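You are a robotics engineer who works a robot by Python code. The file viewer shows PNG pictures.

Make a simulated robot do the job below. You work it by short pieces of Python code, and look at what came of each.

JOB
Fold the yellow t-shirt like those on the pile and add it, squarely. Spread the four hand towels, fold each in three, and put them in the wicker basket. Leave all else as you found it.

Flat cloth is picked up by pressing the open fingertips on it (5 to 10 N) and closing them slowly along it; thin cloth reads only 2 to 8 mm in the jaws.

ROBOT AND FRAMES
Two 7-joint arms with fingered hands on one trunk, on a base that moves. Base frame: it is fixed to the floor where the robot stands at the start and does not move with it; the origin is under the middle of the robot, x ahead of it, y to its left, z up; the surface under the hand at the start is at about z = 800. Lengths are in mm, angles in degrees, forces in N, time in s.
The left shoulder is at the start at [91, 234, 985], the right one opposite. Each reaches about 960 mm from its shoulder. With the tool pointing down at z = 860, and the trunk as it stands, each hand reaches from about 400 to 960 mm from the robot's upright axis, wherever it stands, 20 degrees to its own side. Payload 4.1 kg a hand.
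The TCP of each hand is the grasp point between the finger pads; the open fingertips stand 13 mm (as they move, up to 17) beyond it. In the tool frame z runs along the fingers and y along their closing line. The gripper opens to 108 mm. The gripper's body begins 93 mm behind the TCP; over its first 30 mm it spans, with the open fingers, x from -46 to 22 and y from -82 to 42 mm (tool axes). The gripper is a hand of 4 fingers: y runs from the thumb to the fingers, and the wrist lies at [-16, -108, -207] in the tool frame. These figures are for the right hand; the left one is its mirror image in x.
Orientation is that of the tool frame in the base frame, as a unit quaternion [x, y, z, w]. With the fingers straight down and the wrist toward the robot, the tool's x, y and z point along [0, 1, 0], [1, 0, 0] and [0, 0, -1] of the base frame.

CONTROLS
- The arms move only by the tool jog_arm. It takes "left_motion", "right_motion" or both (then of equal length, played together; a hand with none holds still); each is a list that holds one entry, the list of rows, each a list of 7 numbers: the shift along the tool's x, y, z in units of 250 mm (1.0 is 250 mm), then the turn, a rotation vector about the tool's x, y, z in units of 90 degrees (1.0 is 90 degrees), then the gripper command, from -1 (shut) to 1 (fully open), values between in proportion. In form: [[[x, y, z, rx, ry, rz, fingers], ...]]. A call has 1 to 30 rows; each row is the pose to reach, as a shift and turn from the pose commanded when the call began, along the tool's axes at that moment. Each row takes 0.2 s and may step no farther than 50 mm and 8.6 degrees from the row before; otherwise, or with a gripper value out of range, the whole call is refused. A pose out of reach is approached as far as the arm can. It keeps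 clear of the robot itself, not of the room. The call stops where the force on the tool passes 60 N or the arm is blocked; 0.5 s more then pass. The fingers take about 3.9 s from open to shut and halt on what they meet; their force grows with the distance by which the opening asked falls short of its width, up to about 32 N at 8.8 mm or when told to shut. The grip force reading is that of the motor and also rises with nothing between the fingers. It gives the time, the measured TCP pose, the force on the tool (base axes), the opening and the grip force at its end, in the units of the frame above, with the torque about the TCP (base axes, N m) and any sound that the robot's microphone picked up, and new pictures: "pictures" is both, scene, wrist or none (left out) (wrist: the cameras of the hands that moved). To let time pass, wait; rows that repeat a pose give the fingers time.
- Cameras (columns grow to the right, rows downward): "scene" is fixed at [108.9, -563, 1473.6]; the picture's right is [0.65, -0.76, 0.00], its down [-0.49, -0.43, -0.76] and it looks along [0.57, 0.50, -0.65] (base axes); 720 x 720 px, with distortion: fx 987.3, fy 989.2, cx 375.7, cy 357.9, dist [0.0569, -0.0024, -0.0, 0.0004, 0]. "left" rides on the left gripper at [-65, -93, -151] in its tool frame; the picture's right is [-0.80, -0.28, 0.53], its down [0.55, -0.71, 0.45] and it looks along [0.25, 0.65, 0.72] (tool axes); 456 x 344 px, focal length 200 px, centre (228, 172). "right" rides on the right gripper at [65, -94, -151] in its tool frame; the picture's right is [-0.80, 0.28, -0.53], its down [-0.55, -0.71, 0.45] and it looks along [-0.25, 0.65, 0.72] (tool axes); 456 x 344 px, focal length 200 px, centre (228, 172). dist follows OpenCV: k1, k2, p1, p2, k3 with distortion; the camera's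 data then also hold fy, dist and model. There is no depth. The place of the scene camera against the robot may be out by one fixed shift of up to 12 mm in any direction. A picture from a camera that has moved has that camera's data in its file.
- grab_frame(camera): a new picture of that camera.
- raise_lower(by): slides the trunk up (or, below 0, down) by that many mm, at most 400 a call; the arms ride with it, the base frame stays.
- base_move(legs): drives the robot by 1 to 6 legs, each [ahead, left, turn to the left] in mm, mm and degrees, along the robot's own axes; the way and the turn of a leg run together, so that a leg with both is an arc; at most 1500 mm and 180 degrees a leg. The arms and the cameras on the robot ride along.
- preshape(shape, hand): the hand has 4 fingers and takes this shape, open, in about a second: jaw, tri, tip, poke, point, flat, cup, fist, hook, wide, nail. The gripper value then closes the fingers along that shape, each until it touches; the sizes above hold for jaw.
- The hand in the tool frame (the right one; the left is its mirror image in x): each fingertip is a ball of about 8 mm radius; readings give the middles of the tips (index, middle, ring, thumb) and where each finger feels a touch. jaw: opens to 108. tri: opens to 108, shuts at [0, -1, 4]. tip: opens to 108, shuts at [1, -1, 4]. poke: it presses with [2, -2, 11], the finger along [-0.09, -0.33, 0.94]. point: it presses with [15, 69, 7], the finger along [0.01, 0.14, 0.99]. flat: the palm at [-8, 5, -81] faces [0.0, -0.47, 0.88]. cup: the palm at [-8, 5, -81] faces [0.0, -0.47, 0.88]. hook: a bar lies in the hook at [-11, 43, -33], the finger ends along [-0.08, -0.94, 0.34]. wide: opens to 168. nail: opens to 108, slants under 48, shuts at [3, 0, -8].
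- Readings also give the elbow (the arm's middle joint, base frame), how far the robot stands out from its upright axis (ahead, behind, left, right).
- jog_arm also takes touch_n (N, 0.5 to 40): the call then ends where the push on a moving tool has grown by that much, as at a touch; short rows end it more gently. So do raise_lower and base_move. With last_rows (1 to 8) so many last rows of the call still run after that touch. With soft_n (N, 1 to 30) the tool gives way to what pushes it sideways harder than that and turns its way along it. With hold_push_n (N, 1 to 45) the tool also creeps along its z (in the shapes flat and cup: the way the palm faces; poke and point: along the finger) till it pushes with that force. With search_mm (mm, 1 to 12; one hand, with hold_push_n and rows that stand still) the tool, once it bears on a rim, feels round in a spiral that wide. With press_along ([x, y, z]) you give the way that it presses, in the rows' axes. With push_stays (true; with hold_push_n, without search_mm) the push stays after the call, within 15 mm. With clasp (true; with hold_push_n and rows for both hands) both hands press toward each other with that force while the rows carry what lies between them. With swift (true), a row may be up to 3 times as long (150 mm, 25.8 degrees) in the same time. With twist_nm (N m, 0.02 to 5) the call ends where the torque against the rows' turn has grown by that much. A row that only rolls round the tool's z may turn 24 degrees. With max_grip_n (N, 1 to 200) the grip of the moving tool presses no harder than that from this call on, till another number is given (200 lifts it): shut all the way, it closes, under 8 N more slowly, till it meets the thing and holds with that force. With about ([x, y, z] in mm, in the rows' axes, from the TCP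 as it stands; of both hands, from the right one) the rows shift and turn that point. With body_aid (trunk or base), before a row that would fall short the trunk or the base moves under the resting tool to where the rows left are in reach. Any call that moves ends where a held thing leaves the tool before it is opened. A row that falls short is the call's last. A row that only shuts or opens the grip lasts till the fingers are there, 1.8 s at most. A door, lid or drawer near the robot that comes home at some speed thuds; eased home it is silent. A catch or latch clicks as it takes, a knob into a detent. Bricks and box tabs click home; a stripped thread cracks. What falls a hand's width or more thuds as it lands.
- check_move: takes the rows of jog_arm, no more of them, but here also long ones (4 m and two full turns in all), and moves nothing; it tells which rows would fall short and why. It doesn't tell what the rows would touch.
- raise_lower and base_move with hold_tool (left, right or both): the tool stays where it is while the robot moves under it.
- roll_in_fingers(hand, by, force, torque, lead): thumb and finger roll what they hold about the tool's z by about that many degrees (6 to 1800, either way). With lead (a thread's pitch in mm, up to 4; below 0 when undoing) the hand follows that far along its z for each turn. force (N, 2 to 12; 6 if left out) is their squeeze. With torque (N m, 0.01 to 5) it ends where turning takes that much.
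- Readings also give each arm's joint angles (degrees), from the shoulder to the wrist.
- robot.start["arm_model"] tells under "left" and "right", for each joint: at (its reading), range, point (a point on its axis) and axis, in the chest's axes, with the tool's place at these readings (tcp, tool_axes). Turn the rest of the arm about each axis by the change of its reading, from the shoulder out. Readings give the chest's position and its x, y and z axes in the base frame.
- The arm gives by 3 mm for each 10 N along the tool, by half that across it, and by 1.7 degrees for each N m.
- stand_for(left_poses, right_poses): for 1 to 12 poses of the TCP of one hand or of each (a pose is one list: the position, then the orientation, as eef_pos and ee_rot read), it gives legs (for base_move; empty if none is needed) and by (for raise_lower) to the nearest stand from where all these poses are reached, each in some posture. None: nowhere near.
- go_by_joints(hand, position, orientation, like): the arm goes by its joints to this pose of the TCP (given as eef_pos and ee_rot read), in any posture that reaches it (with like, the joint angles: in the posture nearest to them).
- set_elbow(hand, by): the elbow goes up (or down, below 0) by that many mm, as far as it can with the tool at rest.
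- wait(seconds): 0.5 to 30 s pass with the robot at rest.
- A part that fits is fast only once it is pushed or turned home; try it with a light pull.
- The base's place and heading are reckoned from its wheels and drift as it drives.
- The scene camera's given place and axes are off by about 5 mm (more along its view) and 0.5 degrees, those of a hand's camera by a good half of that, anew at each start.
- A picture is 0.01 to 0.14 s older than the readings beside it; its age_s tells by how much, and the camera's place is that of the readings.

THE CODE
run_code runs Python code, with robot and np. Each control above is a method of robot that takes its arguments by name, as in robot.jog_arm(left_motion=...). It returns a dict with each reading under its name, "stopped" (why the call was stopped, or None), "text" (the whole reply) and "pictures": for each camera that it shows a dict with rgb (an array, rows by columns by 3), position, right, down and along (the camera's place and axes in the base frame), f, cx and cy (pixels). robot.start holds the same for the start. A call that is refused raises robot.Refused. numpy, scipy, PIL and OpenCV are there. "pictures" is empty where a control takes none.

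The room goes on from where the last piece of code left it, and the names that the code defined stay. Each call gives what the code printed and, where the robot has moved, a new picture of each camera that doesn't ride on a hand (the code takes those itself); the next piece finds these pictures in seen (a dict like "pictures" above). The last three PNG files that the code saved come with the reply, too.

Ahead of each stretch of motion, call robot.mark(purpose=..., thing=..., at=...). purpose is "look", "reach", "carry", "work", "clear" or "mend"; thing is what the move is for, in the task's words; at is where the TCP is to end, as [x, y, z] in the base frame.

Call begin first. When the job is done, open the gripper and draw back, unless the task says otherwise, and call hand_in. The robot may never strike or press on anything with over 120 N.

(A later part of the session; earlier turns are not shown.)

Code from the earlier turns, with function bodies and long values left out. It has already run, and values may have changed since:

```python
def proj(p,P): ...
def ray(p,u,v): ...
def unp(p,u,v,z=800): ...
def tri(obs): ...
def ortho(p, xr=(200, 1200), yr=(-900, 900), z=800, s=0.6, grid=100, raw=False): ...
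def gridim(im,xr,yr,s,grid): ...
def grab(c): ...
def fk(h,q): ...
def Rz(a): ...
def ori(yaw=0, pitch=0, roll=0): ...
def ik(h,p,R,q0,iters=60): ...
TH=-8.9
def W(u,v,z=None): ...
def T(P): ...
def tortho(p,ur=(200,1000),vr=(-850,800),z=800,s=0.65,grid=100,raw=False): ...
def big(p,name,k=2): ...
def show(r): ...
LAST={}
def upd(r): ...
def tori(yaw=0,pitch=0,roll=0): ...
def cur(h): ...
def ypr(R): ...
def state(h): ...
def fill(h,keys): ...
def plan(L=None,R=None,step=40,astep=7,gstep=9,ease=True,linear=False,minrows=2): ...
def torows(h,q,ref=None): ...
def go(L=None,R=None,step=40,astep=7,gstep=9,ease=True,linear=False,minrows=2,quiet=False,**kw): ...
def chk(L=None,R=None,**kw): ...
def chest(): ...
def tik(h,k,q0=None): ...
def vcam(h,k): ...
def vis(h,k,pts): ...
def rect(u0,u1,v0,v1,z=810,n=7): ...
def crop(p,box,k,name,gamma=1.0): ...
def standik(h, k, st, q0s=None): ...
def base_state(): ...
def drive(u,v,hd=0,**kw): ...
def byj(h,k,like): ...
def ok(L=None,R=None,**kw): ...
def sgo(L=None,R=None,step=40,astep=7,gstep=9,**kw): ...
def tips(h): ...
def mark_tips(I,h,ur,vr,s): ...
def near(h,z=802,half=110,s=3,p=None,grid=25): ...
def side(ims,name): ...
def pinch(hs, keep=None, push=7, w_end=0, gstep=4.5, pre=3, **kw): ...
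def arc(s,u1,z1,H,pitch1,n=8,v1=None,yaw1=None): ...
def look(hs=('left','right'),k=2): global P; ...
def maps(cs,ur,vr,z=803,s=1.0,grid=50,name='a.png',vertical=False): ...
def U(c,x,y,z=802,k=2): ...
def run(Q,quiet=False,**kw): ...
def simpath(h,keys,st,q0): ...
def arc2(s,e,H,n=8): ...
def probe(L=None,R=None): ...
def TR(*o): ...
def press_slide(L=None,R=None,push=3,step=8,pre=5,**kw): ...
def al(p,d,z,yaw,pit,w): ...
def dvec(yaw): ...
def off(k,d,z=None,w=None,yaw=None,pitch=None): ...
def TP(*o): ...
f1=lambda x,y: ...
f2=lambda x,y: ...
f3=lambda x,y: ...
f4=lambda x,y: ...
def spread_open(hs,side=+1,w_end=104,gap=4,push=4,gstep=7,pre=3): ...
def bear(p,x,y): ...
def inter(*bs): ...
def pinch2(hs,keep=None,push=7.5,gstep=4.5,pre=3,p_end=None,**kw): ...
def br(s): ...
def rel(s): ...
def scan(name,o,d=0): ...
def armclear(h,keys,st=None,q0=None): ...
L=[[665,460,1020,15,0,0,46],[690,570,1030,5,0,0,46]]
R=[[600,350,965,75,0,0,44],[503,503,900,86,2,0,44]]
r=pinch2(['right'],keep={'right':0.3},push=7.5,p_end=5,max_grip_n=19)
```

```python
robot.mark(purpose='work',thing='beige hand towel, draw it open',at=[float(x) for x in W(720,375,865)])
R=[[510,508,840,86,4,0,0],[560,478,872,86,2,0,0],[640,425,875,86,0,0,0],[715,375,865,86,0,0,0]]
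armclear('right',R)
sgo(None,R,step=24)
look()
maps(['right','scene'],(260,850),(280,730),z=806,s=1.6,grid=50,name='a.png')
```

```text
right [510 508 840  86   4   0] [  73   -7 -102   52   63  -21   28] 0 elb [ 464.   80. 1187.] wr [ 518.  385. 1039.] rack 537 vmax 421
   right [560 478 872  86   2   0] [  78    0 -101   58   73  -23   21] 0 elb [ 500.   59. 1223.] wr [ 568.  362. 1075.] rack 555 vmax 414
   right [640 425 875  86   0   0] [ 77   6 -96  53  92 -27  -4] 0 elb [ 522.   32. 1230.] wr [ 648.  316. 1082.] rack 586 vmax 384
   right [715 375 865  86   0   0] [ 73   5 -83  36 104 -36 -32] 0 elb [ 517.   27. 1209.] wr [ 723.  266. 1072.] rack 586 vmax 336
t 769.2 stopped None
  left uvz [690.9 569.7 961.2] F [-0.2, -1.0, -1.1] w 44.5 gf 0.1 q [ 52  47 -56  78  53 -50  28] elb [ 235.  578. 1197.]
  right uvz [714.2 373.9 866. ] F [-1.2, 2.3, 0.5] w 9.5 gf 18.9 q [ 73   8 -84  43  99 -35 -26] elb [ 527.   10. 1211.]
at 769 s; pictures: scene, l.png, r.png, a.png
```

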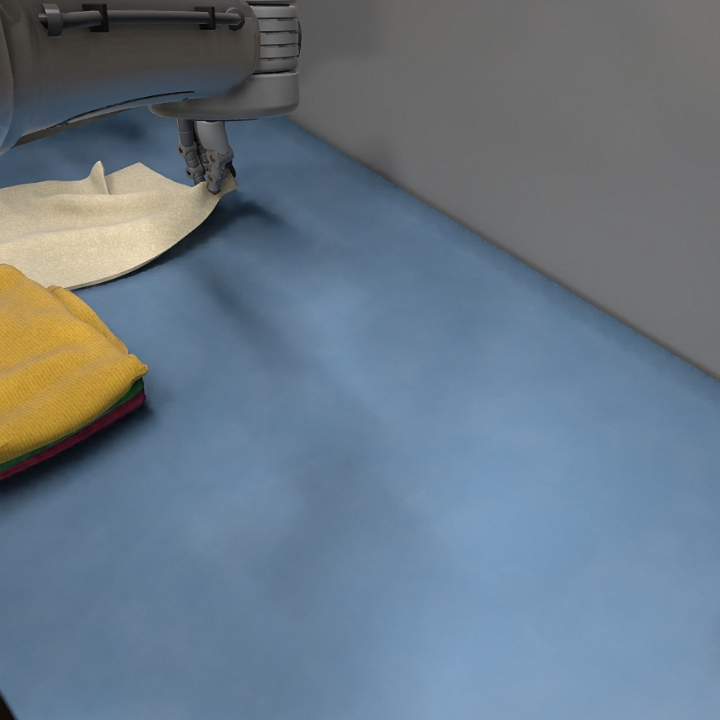

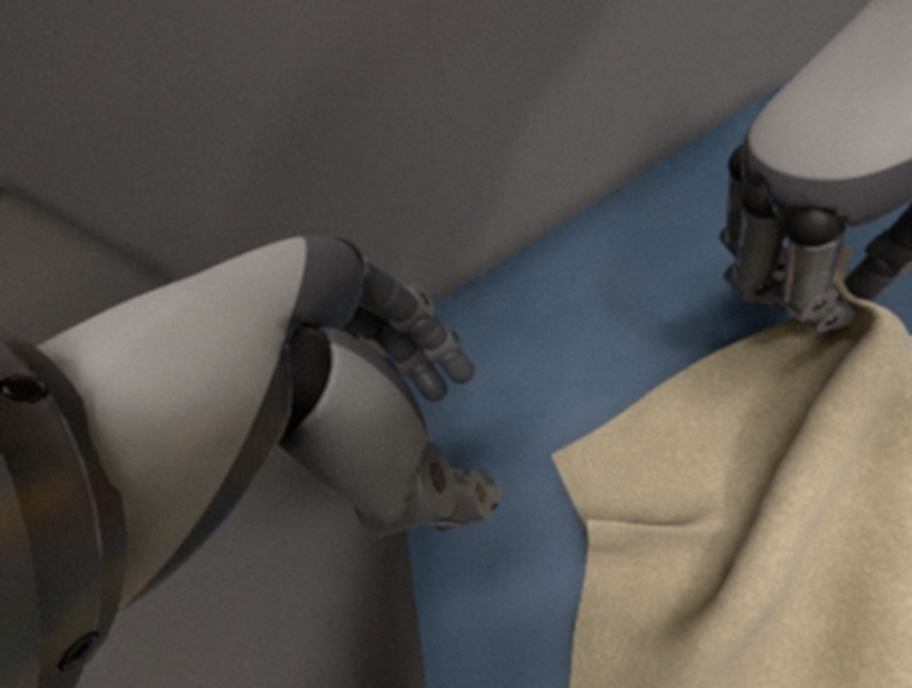

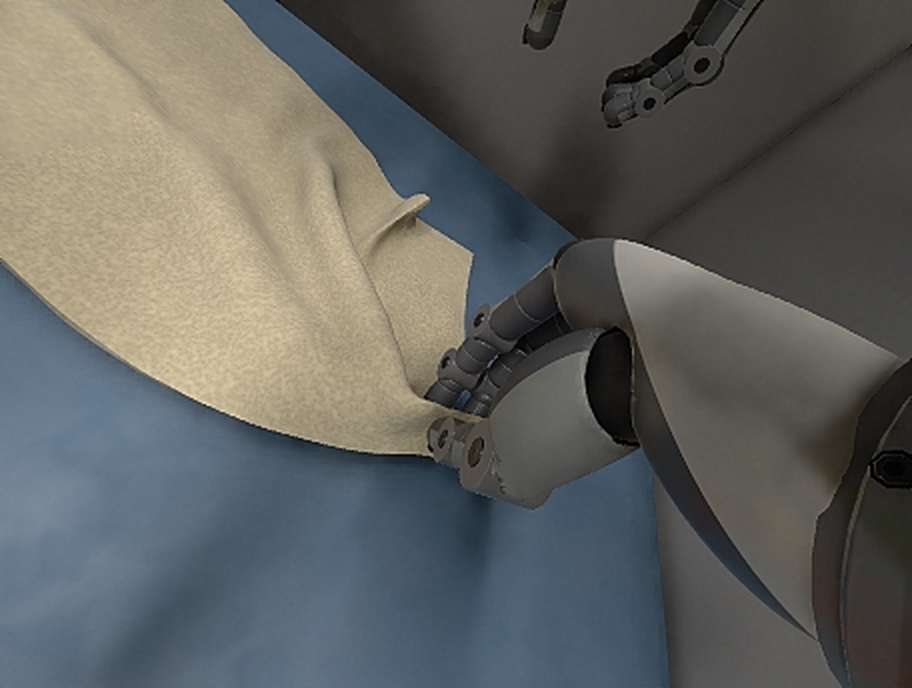

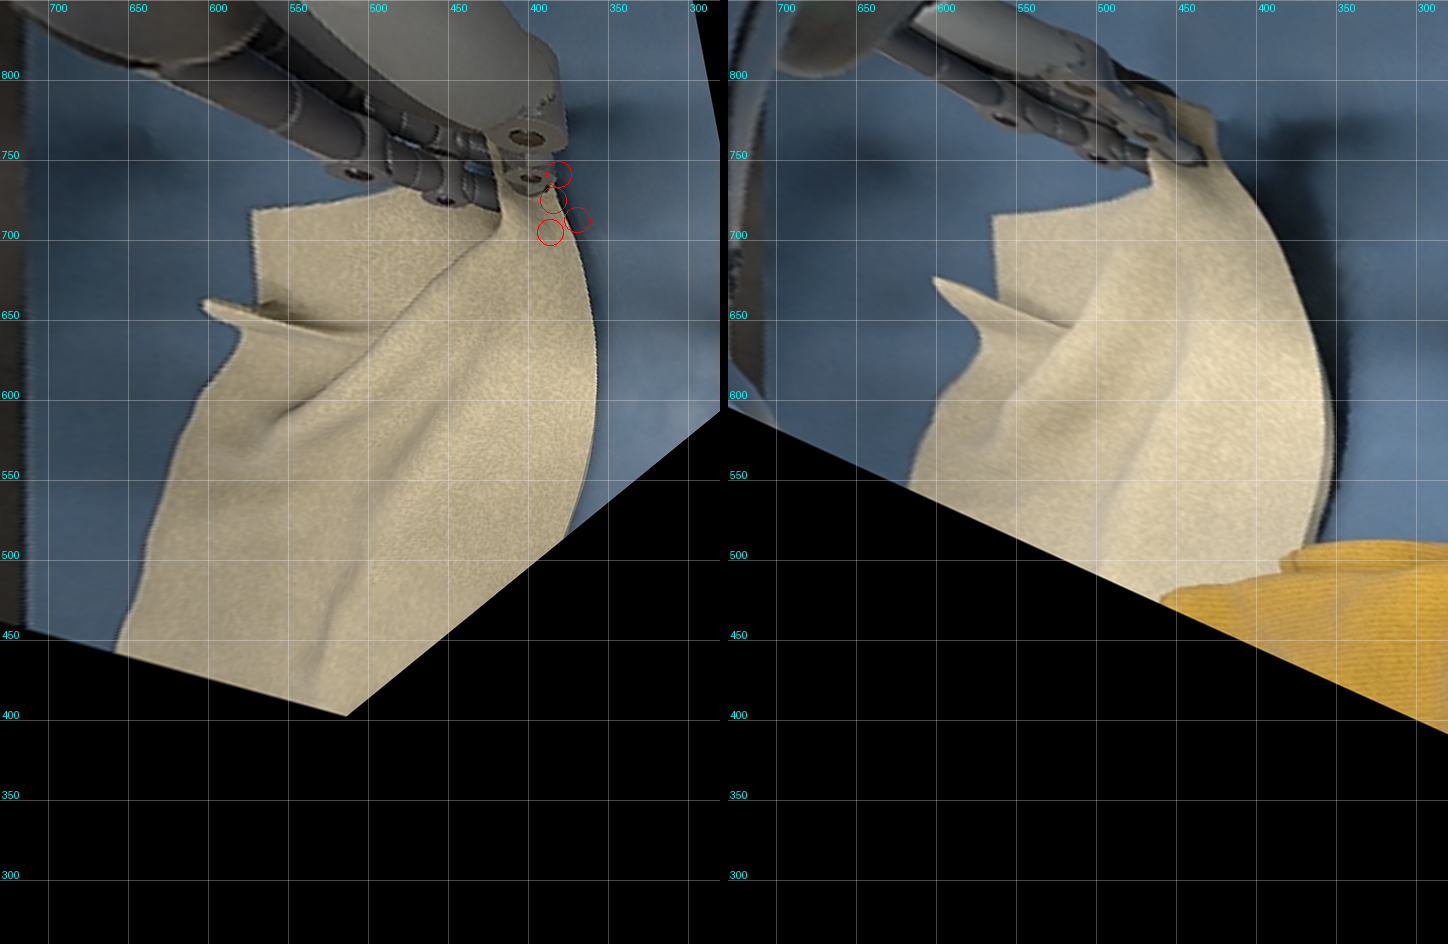

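```python
robot.mark(purpose='reach',thing='beige hand towel, far left corner',at=[float(x) for x in W(686,541,817)])
L=[[686,543,868,9,2,0,44]]
armclear('left',L+[[686,541,815,9,2,0,44]])
sgo(L,None,step=25)
look(('left',))
maps(['left'],(580,800),(400,660),z=803,s=3.5,grid=25,name='a.png')
```

```text
left [686 543 868   9   2   0] [ 45  39 -57  71  39 -43  37] 0 elb [ 234.  545. 1136.] wr [ 569.  541. 1071.] rack 140 vmax 572
   left [686 541 815   9   2   0] [ 44  35 -58  63  38 -37  35] 0 elb [ 242.  521. 1114.] wr [ 569.  539. 1018.] rack 144 vmax 546
t 771.5 stopped None
  left uvz [687.  542.2 868.3] F [-1.1, -0.7, 0.3] w 43.4 gf 0.1 q [ 45  40 -56  73  38 -44  38] elb [ 229.  545. 1134.]
  right uvz [714.4 373.4 866.3] F [-0.6, 2.8, -0.6] w 9.5 gf 19.3 q [ 73   8 -84  43  99 -35 -26] elb [ 527.    9. 1212.]
at 772 s; pictures: scene, l.png, a.png
```

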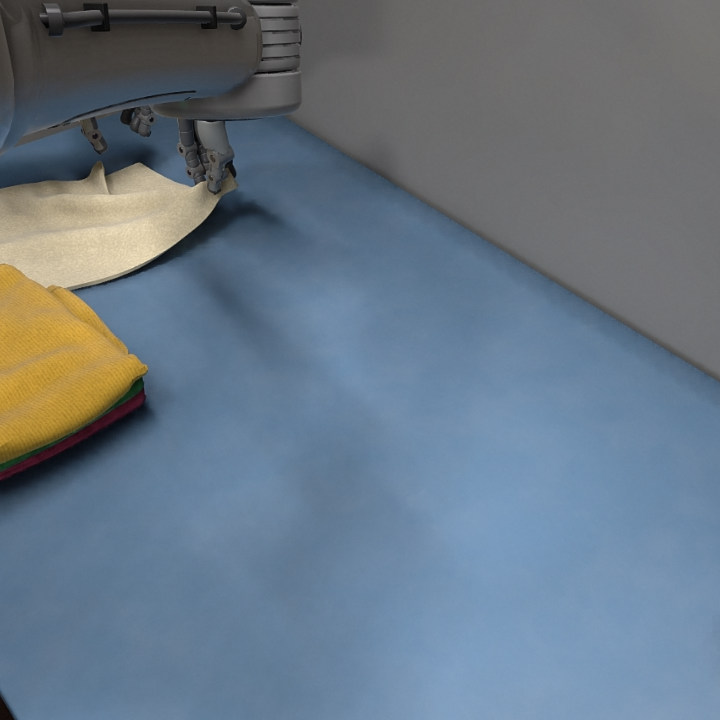

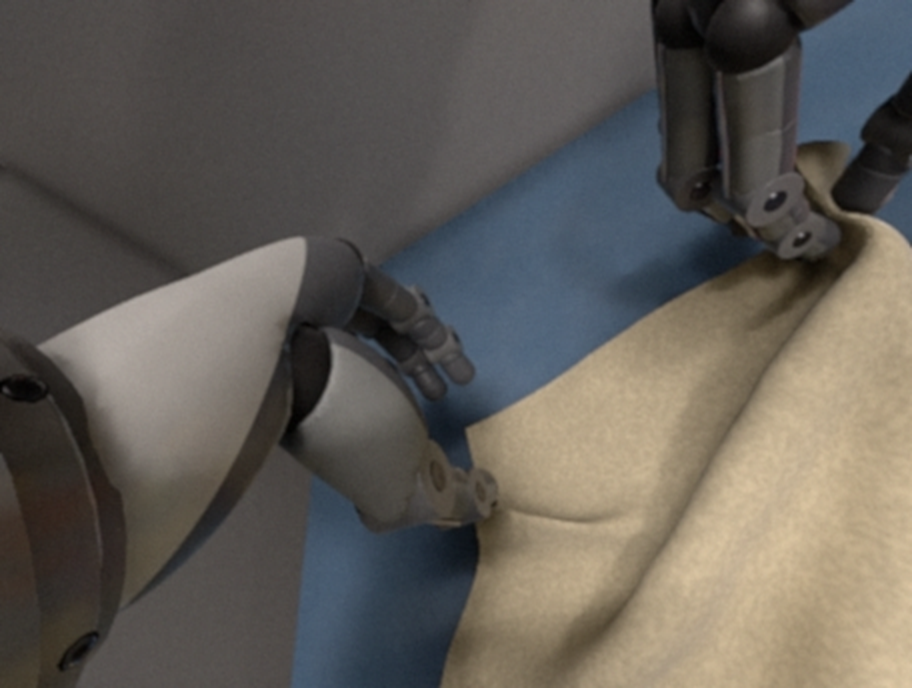

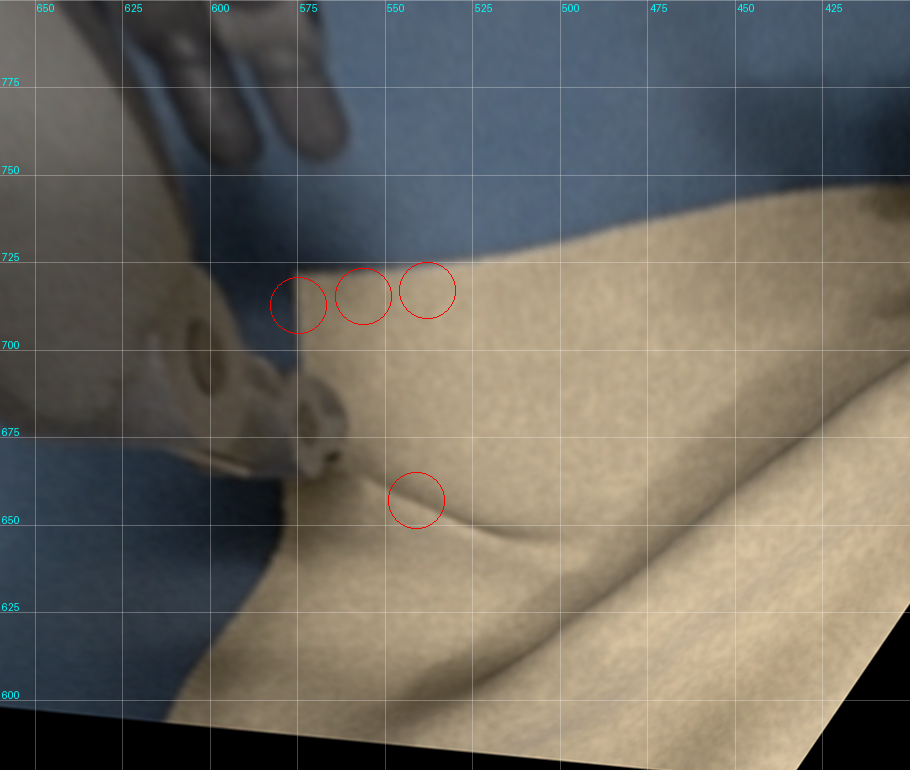

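```python
sgo([[690,543,840,7,2,0,44],[690,543,817,7,2,0,44]],None,step=18)
r=pinch2(['left'],keep={'left':-0.2},push=7.5,p_end=4,max_grip_n=19)
look()
```

```text
t 773.0 stopped None
  left uvz [690.3 543.4 817.7] F [2.2, 0.1, 1.7] w 43.4 gf 0.0 q [ 44  35 -58  63  40 -36  32] elb [ 240.  523. 1117.]
  right uvz [714.6 373.6 866.4] F [0.2, 2.0, -0.5] w 9.5 gf 19.3 q [ 73   8 -84  43  99 -35 -26] elb [ 527.   11. 1212.]
t 776.5 stopped None
  left uvz [687.8 543.2 813.6] F [3.0, 0.2, 7.9] w 10.6 gf 19.3 q [ 42  35 -56  64  36 -34  33] elb [ 231.  522. 1108.]
  right uvz [714.3 373.2 866.7] F [0.3, 1.1, -0.8] w 9.5 gf 18.8 q [ 73   8 -84  43 100 -35 -26] elb [ 526.   10. 1211.]
['left_fingertips: [[-9.3, 13.2, 4.4], [10.0, 14.7, 4.3], [27.6, 8.2, 0.1], [-2.1, -4.1, -0.3]]', 'right_fingertips: [[10.3, 11.5, 3.7], [-9.9, 11.1, 3.7], [-26.4, 8.7, 0.6], [1.2, -5.1, 0.1]]']
at 777 s; pictures: scene, l.png, r.png
```

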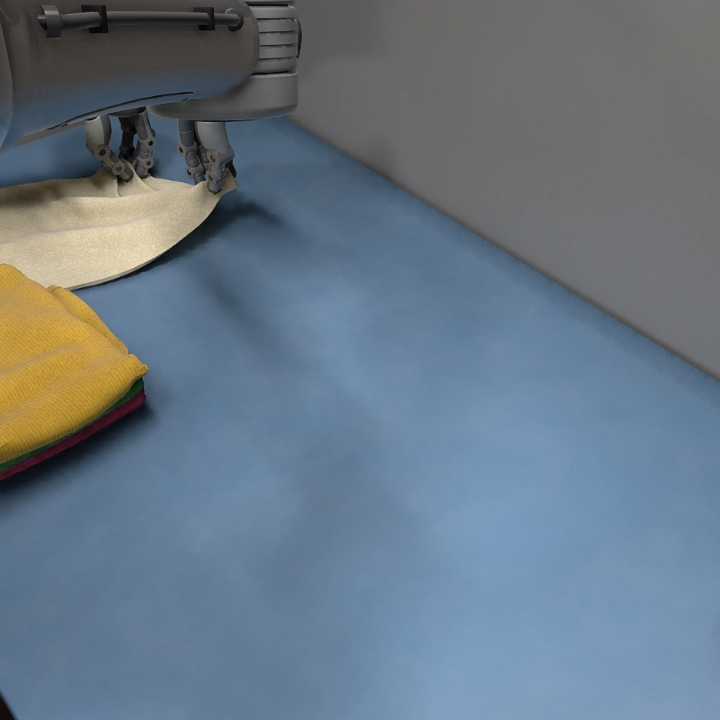

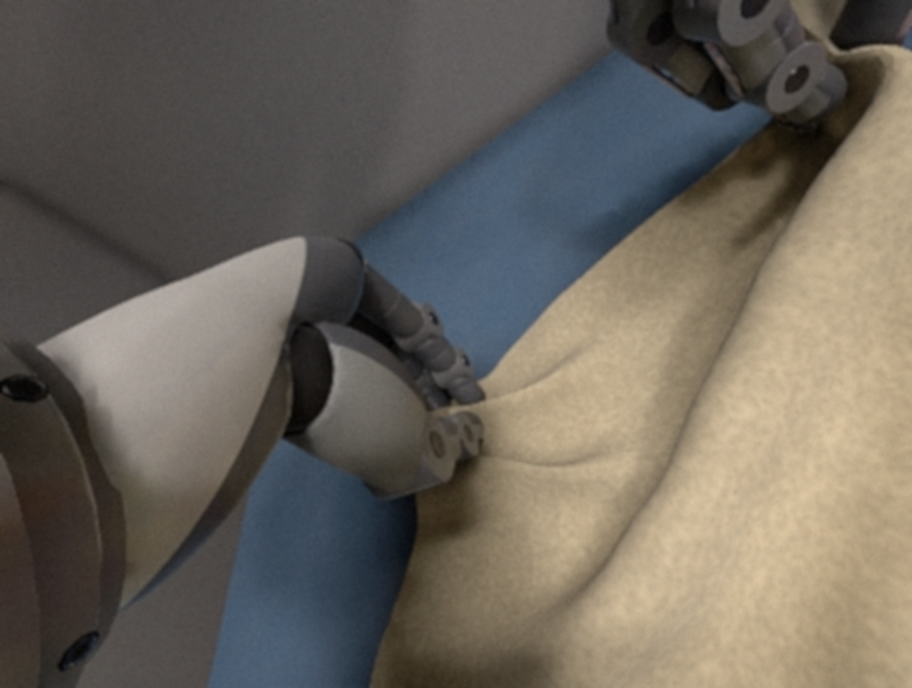

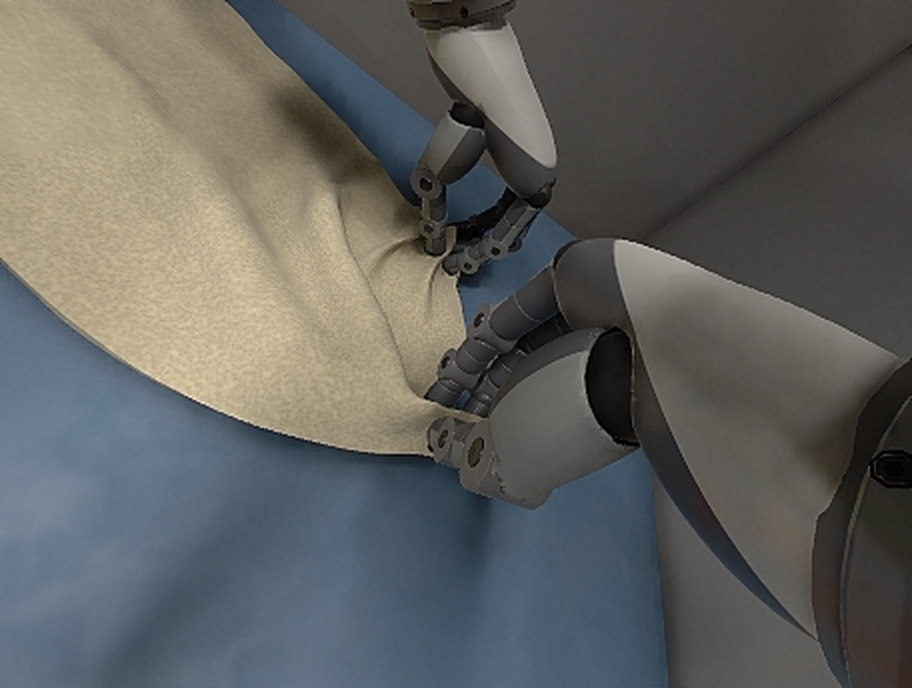

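```python
robot.mark(purpose='carry',thing='beige hand towel, lift to hang open',at=[float(x) for x in W(634,566,1205)])
st=base_state(); st[3]+=68
L=[[684,552,1000,10,2,0,0],[655,562,1120,18,2,0,0],[636,566,1210,26,2,0,0]]
R=[[722,378,1006,86,0,0,0],[724,392,1120,86,0,0,0],[724,402,1210,86,0,0,0]]
r=upd(robot.raise_lower(by=68)); show(r)
armclear('left',L); armclear('right',R)
if ok(L,R,step=35):
    go(L,R,step=35)
look()
```

```text
t 778.0 stopped None
  left uvz [686.6 543.9 876.6] F [1.8, -1.3, 0.2] w 7.6 gf 18.4 q [ 42  35 -56  64  36 -34  33] elb [ 231.  521. 1174.]
  right uvz [714.7 373.3 933.3] F [-0.9, -0.5, -1.0] w 9.5 gf 18.8 q [ 74   8 -86  43 102 -34 -26] elb [ 528.   11. 1283.]
   left [ 684  552 1000   10    2    0] [ 47  44 -53  79  41 -51  37] 0 elb [ 227.  565. 1227.] wr [ 568.  548. 1203.] rack 137 vmax 565
   left [ 655  562 1120   18    2    0] [ 50  52 -48  95  43 -67  48] 0 elb [ 207.  600. 1276.] wr [ 540.  542. 1323.] rack 127 vmax 600
   left [ 636  566 1210   26    2    0] [ 55  56 -44 102  46 -79  55] 0 elb [ 207.  613. 1317.] wr [ 525.  530. 1413.] rack 126 vmax 613
   right [ 722  378 1006   86    0    0] [ 79  13 -86  50 102 -37 -21] 0 elb [ 548.    0. 1326.] wr [ 731.  269. 1213.] rack 586 vmax 302
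   right [ 724  392 1120   86    0    0] [ 88  18 -85  57 104 -43 -14] 0 elb [ 563.   -8. 1398.] wr [ 733.  283. 1327.] rack 586 vmax 316
   right [ 724  402 1210   86    0    0] [ 95  19 -82  57 107 -49 -13] 0 elb [ 560.   -3. 1447.] wr [ 733.  293. 1417.] rack 586 vmax 326
t 780.7 stopped None
  left uvz [ 633.8  564.6 1214.6] F [0.3, -1.1, -0.6] w 7.0 gf 18.9 q [ 55  57 -43 104  46 -81  56] elb [ 202.  615. 1318.]
  right uvz [ 722.9  401.6 1212.5] F [0.9, 2.8, -1.2] w 9.5 gf 19.3 q [ 95  21 -82  60 106 -49 -11] elb [ 563.  -13. 1452.]
at 781 s; pictures: scene, l.png, r.png
```

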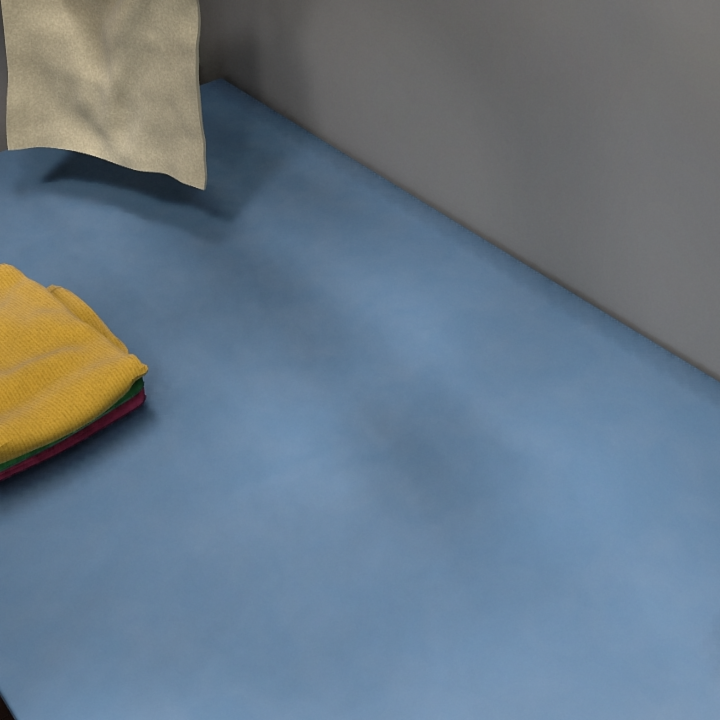

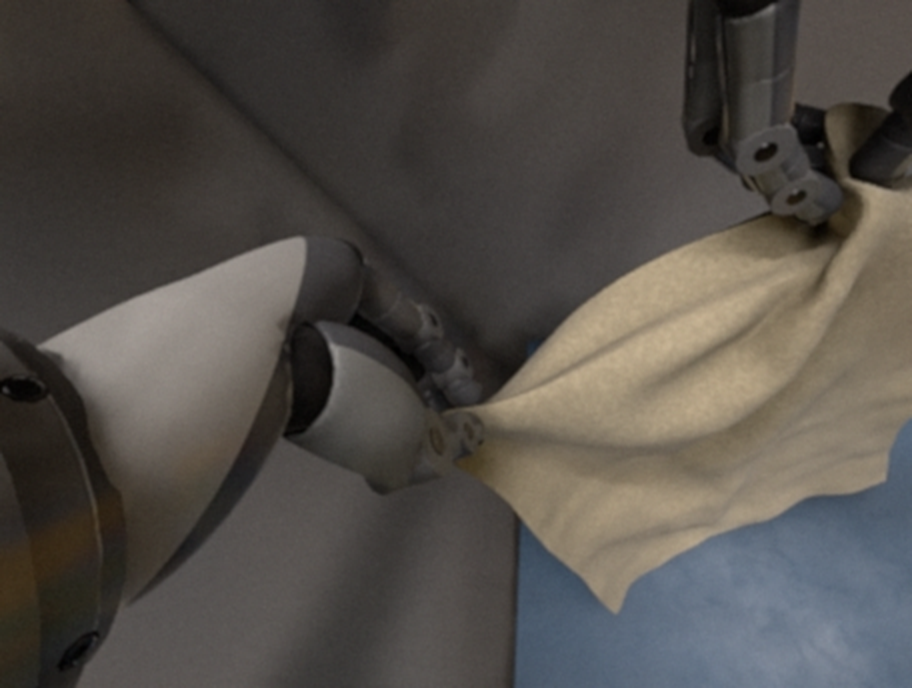

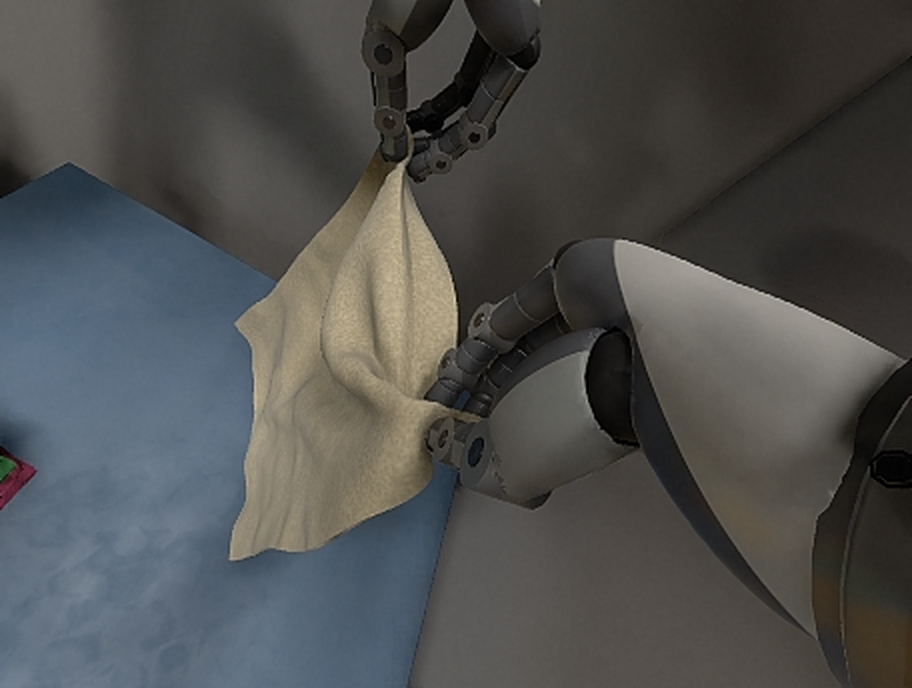

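```python
print(TR(('left',616,612),('right',234,323)),TR(('left',885,483),('right',229,560)))
robot.mark(purpose='carry',thing='beige hand towel, to the free table',at=[float(x) for x in W(855,-105,1210)])
r=drive(72,-299,-8)
print(state('left').round(),state('right').round())
look()
path=[(856,1178),(830,1150),(778,1115),(598,965),(490,862),(450,830)]
armclear('right',[[u,-296,z,55,0,0,0] for u,z in path])
```

```text
(array([559., 587., 868.]), array([2.9, 2.9])) (array([689., 354., 853.]), array([1., 1.]))
t 783.6 stopped None
  left uvz [ 846.9 -107.3 1215. ] F [-0.2, -0.2, -0.1] w 6.2 gf 18.8 q [ 55  57 -43 104  46 -81  56] elb [ 494.  147. 1319.]
  right uvz [ 844.7 -293.8 1211.9] F [1.7, 1.8, -0.8] w 9.2 gf 19.2 q [ 95  21 -82  60 106 -48 -11] elb [ 503. -578. 1452.]
base [  70.2 -295.9   -8.8 1393. ]
[ 847. -107. 1215.   -3.    2.   -0.    0.] [ 845. -294. 1212.   57.    0.   -0.    0.]
   right [ 856 -296 1178   55    0    0] [ 92  17 -83  54 105 -47 -13] 0 elb [ 509. -561. 1427.] wr [ 807. -394. 1385.] rack 925 vmax -366
   right [ 830 -296 1150   55    0    0] [ 91  21 -87  66 101 -41  -4] 0 elb [ 507. -590. 1424.] wr [ 781. -394. 1357.] rack 925 vmax -367
   right [ 778 -296 1115   55    0    0] [ 91  27 -96  82  89 -32  13] 0 elb [ 500. -626. 1431.] wr [ 729. -394. 1322.] rack 925 vmax -367
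   right [ 598 -296  965   55    0    0] [  69   32 -100  107   31  -37   54] 0 elb [ 454. -699. 1292.] wr [ 549. -394. 1172.] rack 925 vmax -367
   right [ 490 -296  862   55    0    0] [  50   30 -102  108    9  -43   58] 0 elb [ 385. -709. 1180.] wr [ 441. -394. 1069.] rack 925 vmax -367
   right [ 450 -296  830   55    0    0] [  44   29 -103  107    2  -44   59] 0 elb [ 354. -710. 1147.] wr [ 401. -394. 1037.] rack 925 vmax -367
at 784 s; pictures: scene, l.png, r.png
```

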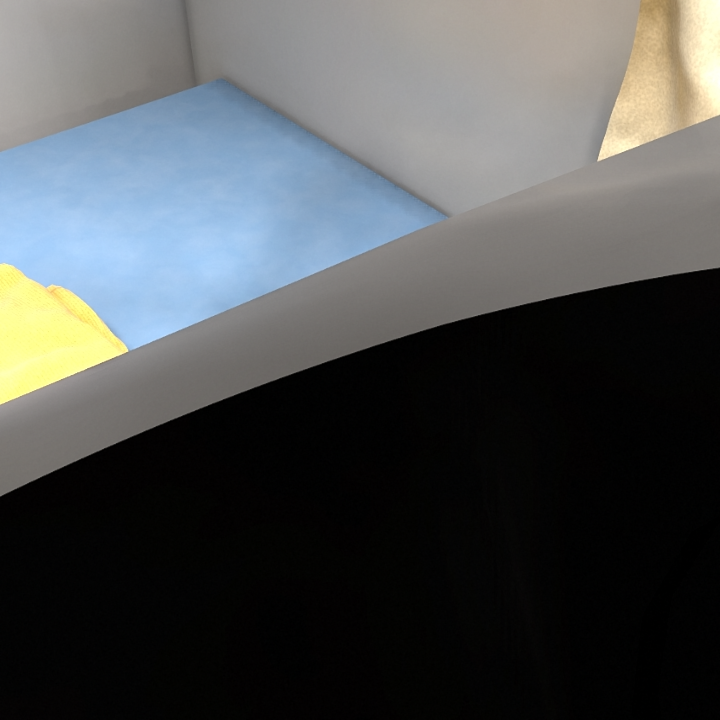

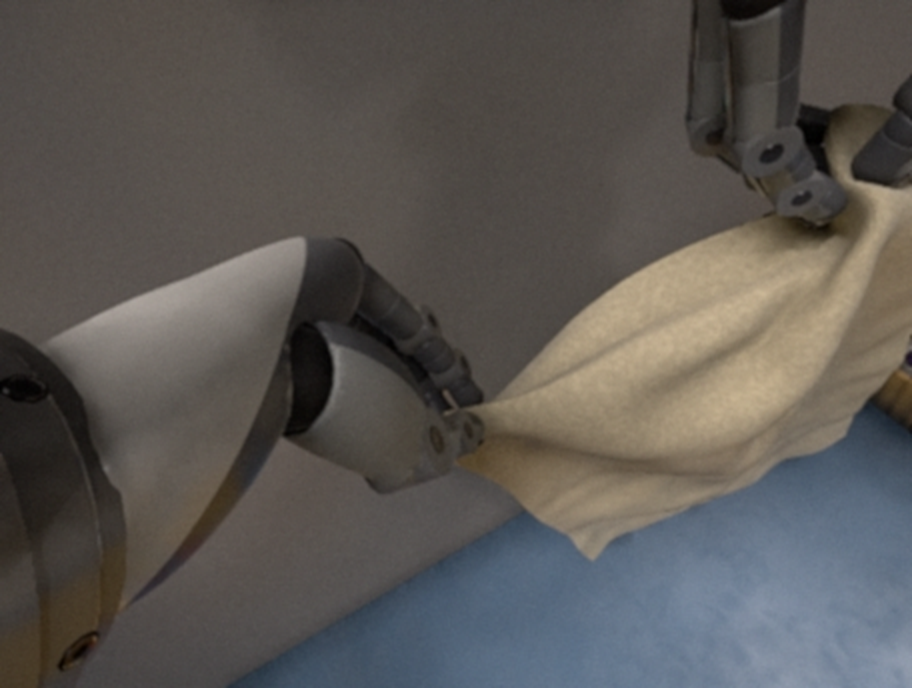

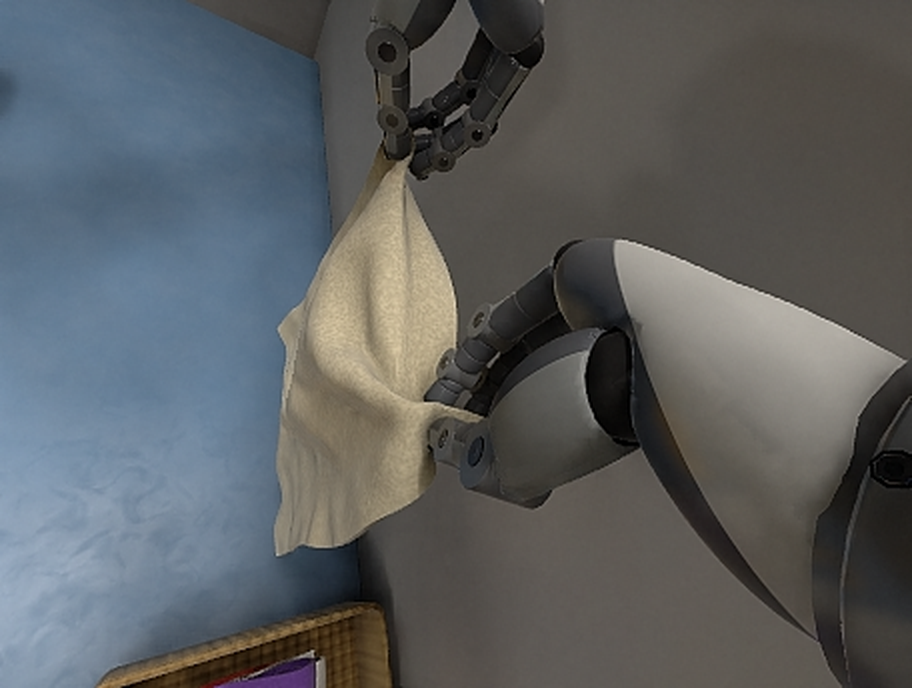

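```python
robot.mark(purpose='work',thing='beige hand towel, spread on the table',at=[float(x) for x in W(470,-98,835)])
path=[(850,1162),(826,1134),(778,1100),(606,956),(502,860)]
L=[[u,-98,z,-2,2,0,0] for u,z in path]; R=[[u-6,-289,z,y,0,0,0] for (u,z),y in zip(path,(57,57,57,54,50))]
if ok(L,R,step=30):
    go(L,R,step=30)
look()
maps(['left','right','scene'],(400,900),(-400,-20),z=803,s=1.3,grid=50,name='a.png')
```

```text
t 788.8 stopped None
  left uvz [501.3 -97.6 860.3] F [0.0, -1.0, 1.7] w 5.9 gf 19.1 q [ -1  52 -60 122 -17 -67  84] elb [ 228.  211. 1135.]
  right uvz [ 495.5 -288.5  859.8] F [0.5, 1.8, -0.2] w 9.2 gf 19.0 q [ 47  28 -98 108   9 -48  59] elb [ 371. -702. 1160.]
at 789 s; pictures: scene, l.png, r.png, a.png
```

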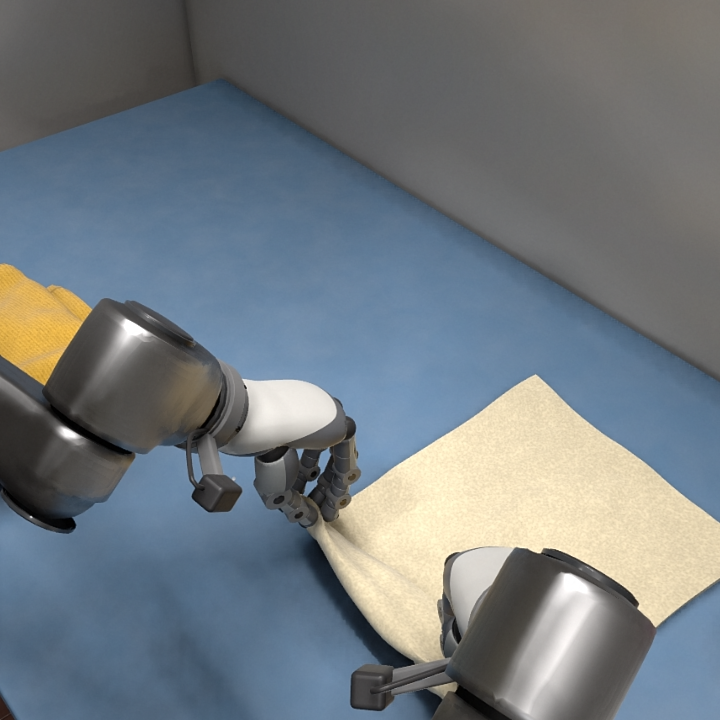

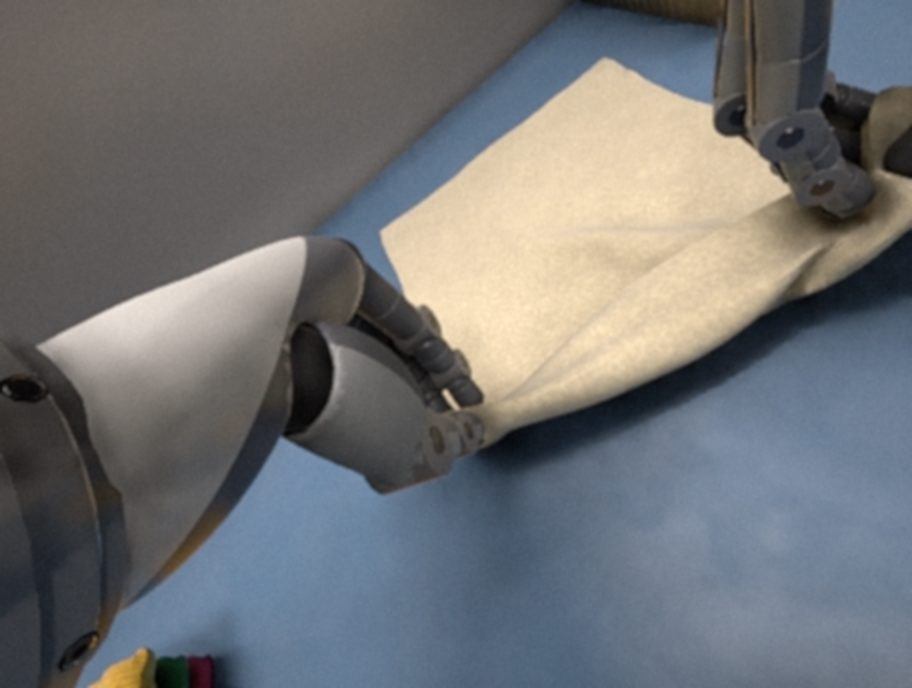

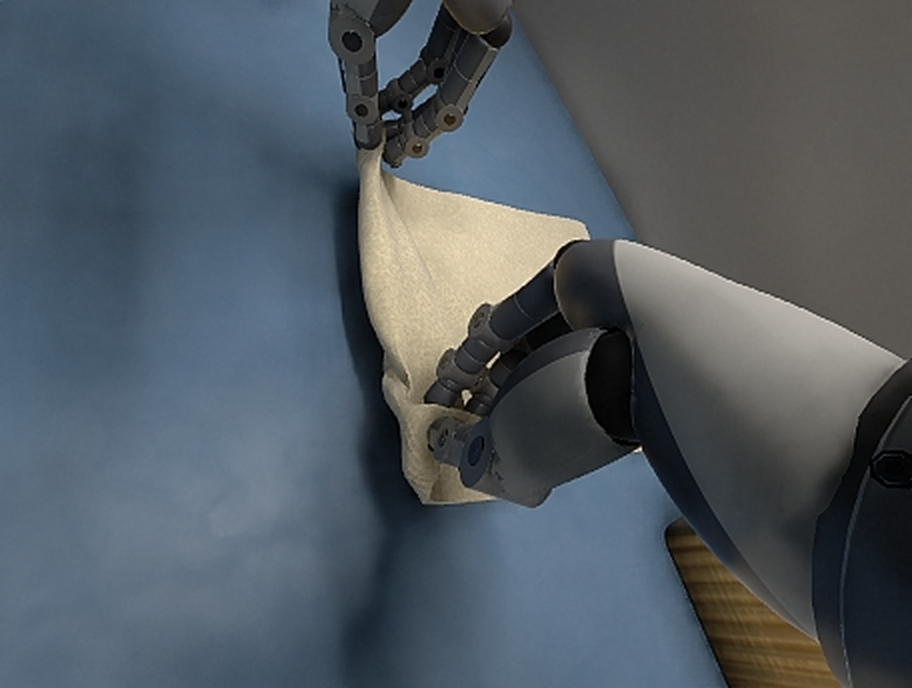

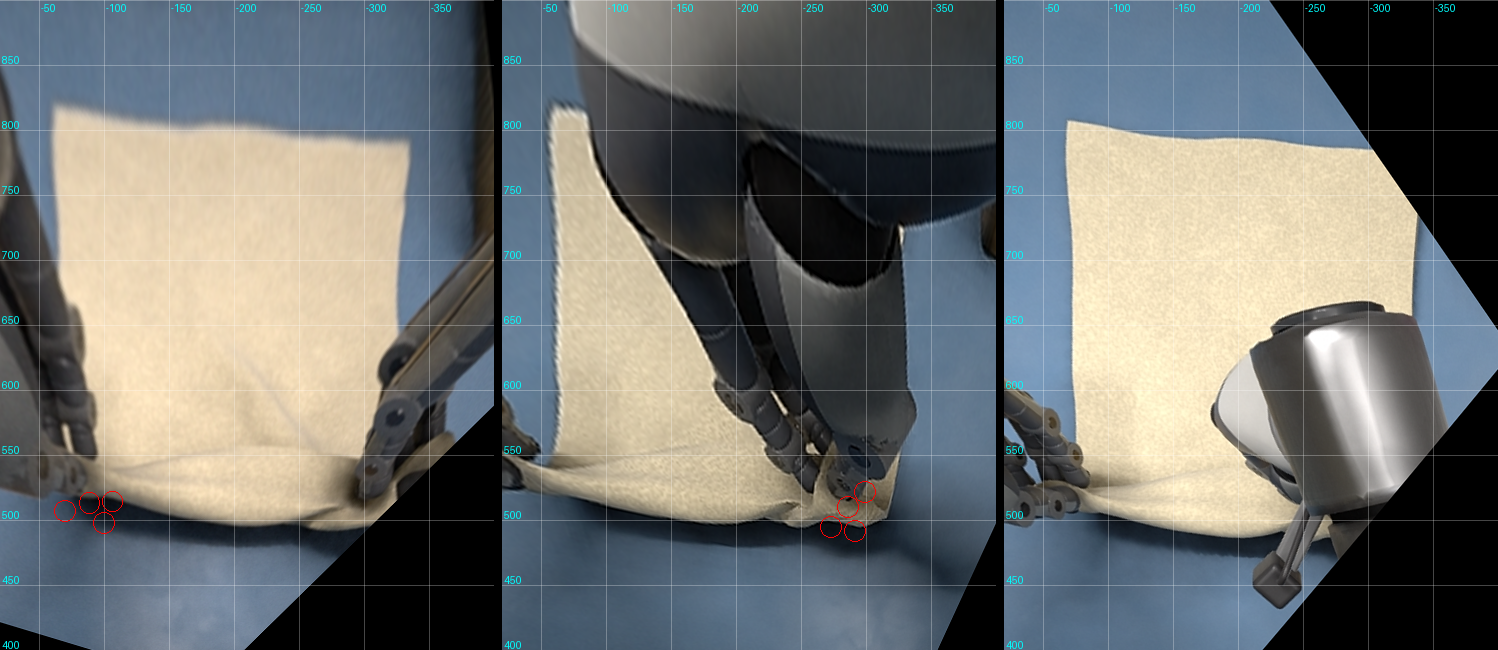

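```python
L=[[470,-98,842,-2,5,0,0],[452,-98,828,-2,8,0,0]]
R=[[481,-290,842,48,0,0,0],[470,-290,828,46,0,0,0]]
sgo(L,R,step=18)
robot.mark(purpose='clear',thing='beige hand towel',at=[float(x) for x in W(470,-104,872)])
L=[[448,-98,829,-2,6,0,20],[446,-98,834,-2,2,0,36],[450,-100,866,-2,-5,0,44],[470,-104,874,-2,-12,0,44]]
R=[[468,-291,829,46,0,0,20],[467,-291,834,45,-1,0,36],[468,-292,868,30,-6,0,44],[478,-294,876,2,-12,0,44]]
sgo(L,R,step=16,gstep=7)
look()
maps(['left','right','scene'],(380,850),(-400,-20),z=808,s=1.3,grid=50,name='a.png')
```

```text
t 791.2 stopped None
  left uvz [452.5 -97.1 826.8] F [-0.9, -2.2, 1.4] w 5.9 gf 18.8 q [-10  49 -61 116 -36 -60  92] elb [ 170.  206. 1124.]
  right uvz [ 469.9 -290.8  828.4] F [-0.1, 0.4, 0.5] w 9.0 gf 18.7 q [ 40  27 -97 105   1 -50  62] elb [ 333. -700. 1124.]
t 794.5 stopped None
  left uvz [ 470.3 -104.   874.6] F [-1.2, -0.8, 0.7] w 43.7 gf 0.1 q [  3  53 -60 130   2 -76  79] elb [ 253.  213. 1144.]
  right uvz [ 477.7 -293.4  875.6] F [-0.1, 1.1, 1.4] w 42.8 gf 0.1 q [ 36  18 -85 110  10 -89  86] elb [ 326. -641. 1093.]
at 794 s; pictures: scene, l.png, r.png, a.png
```

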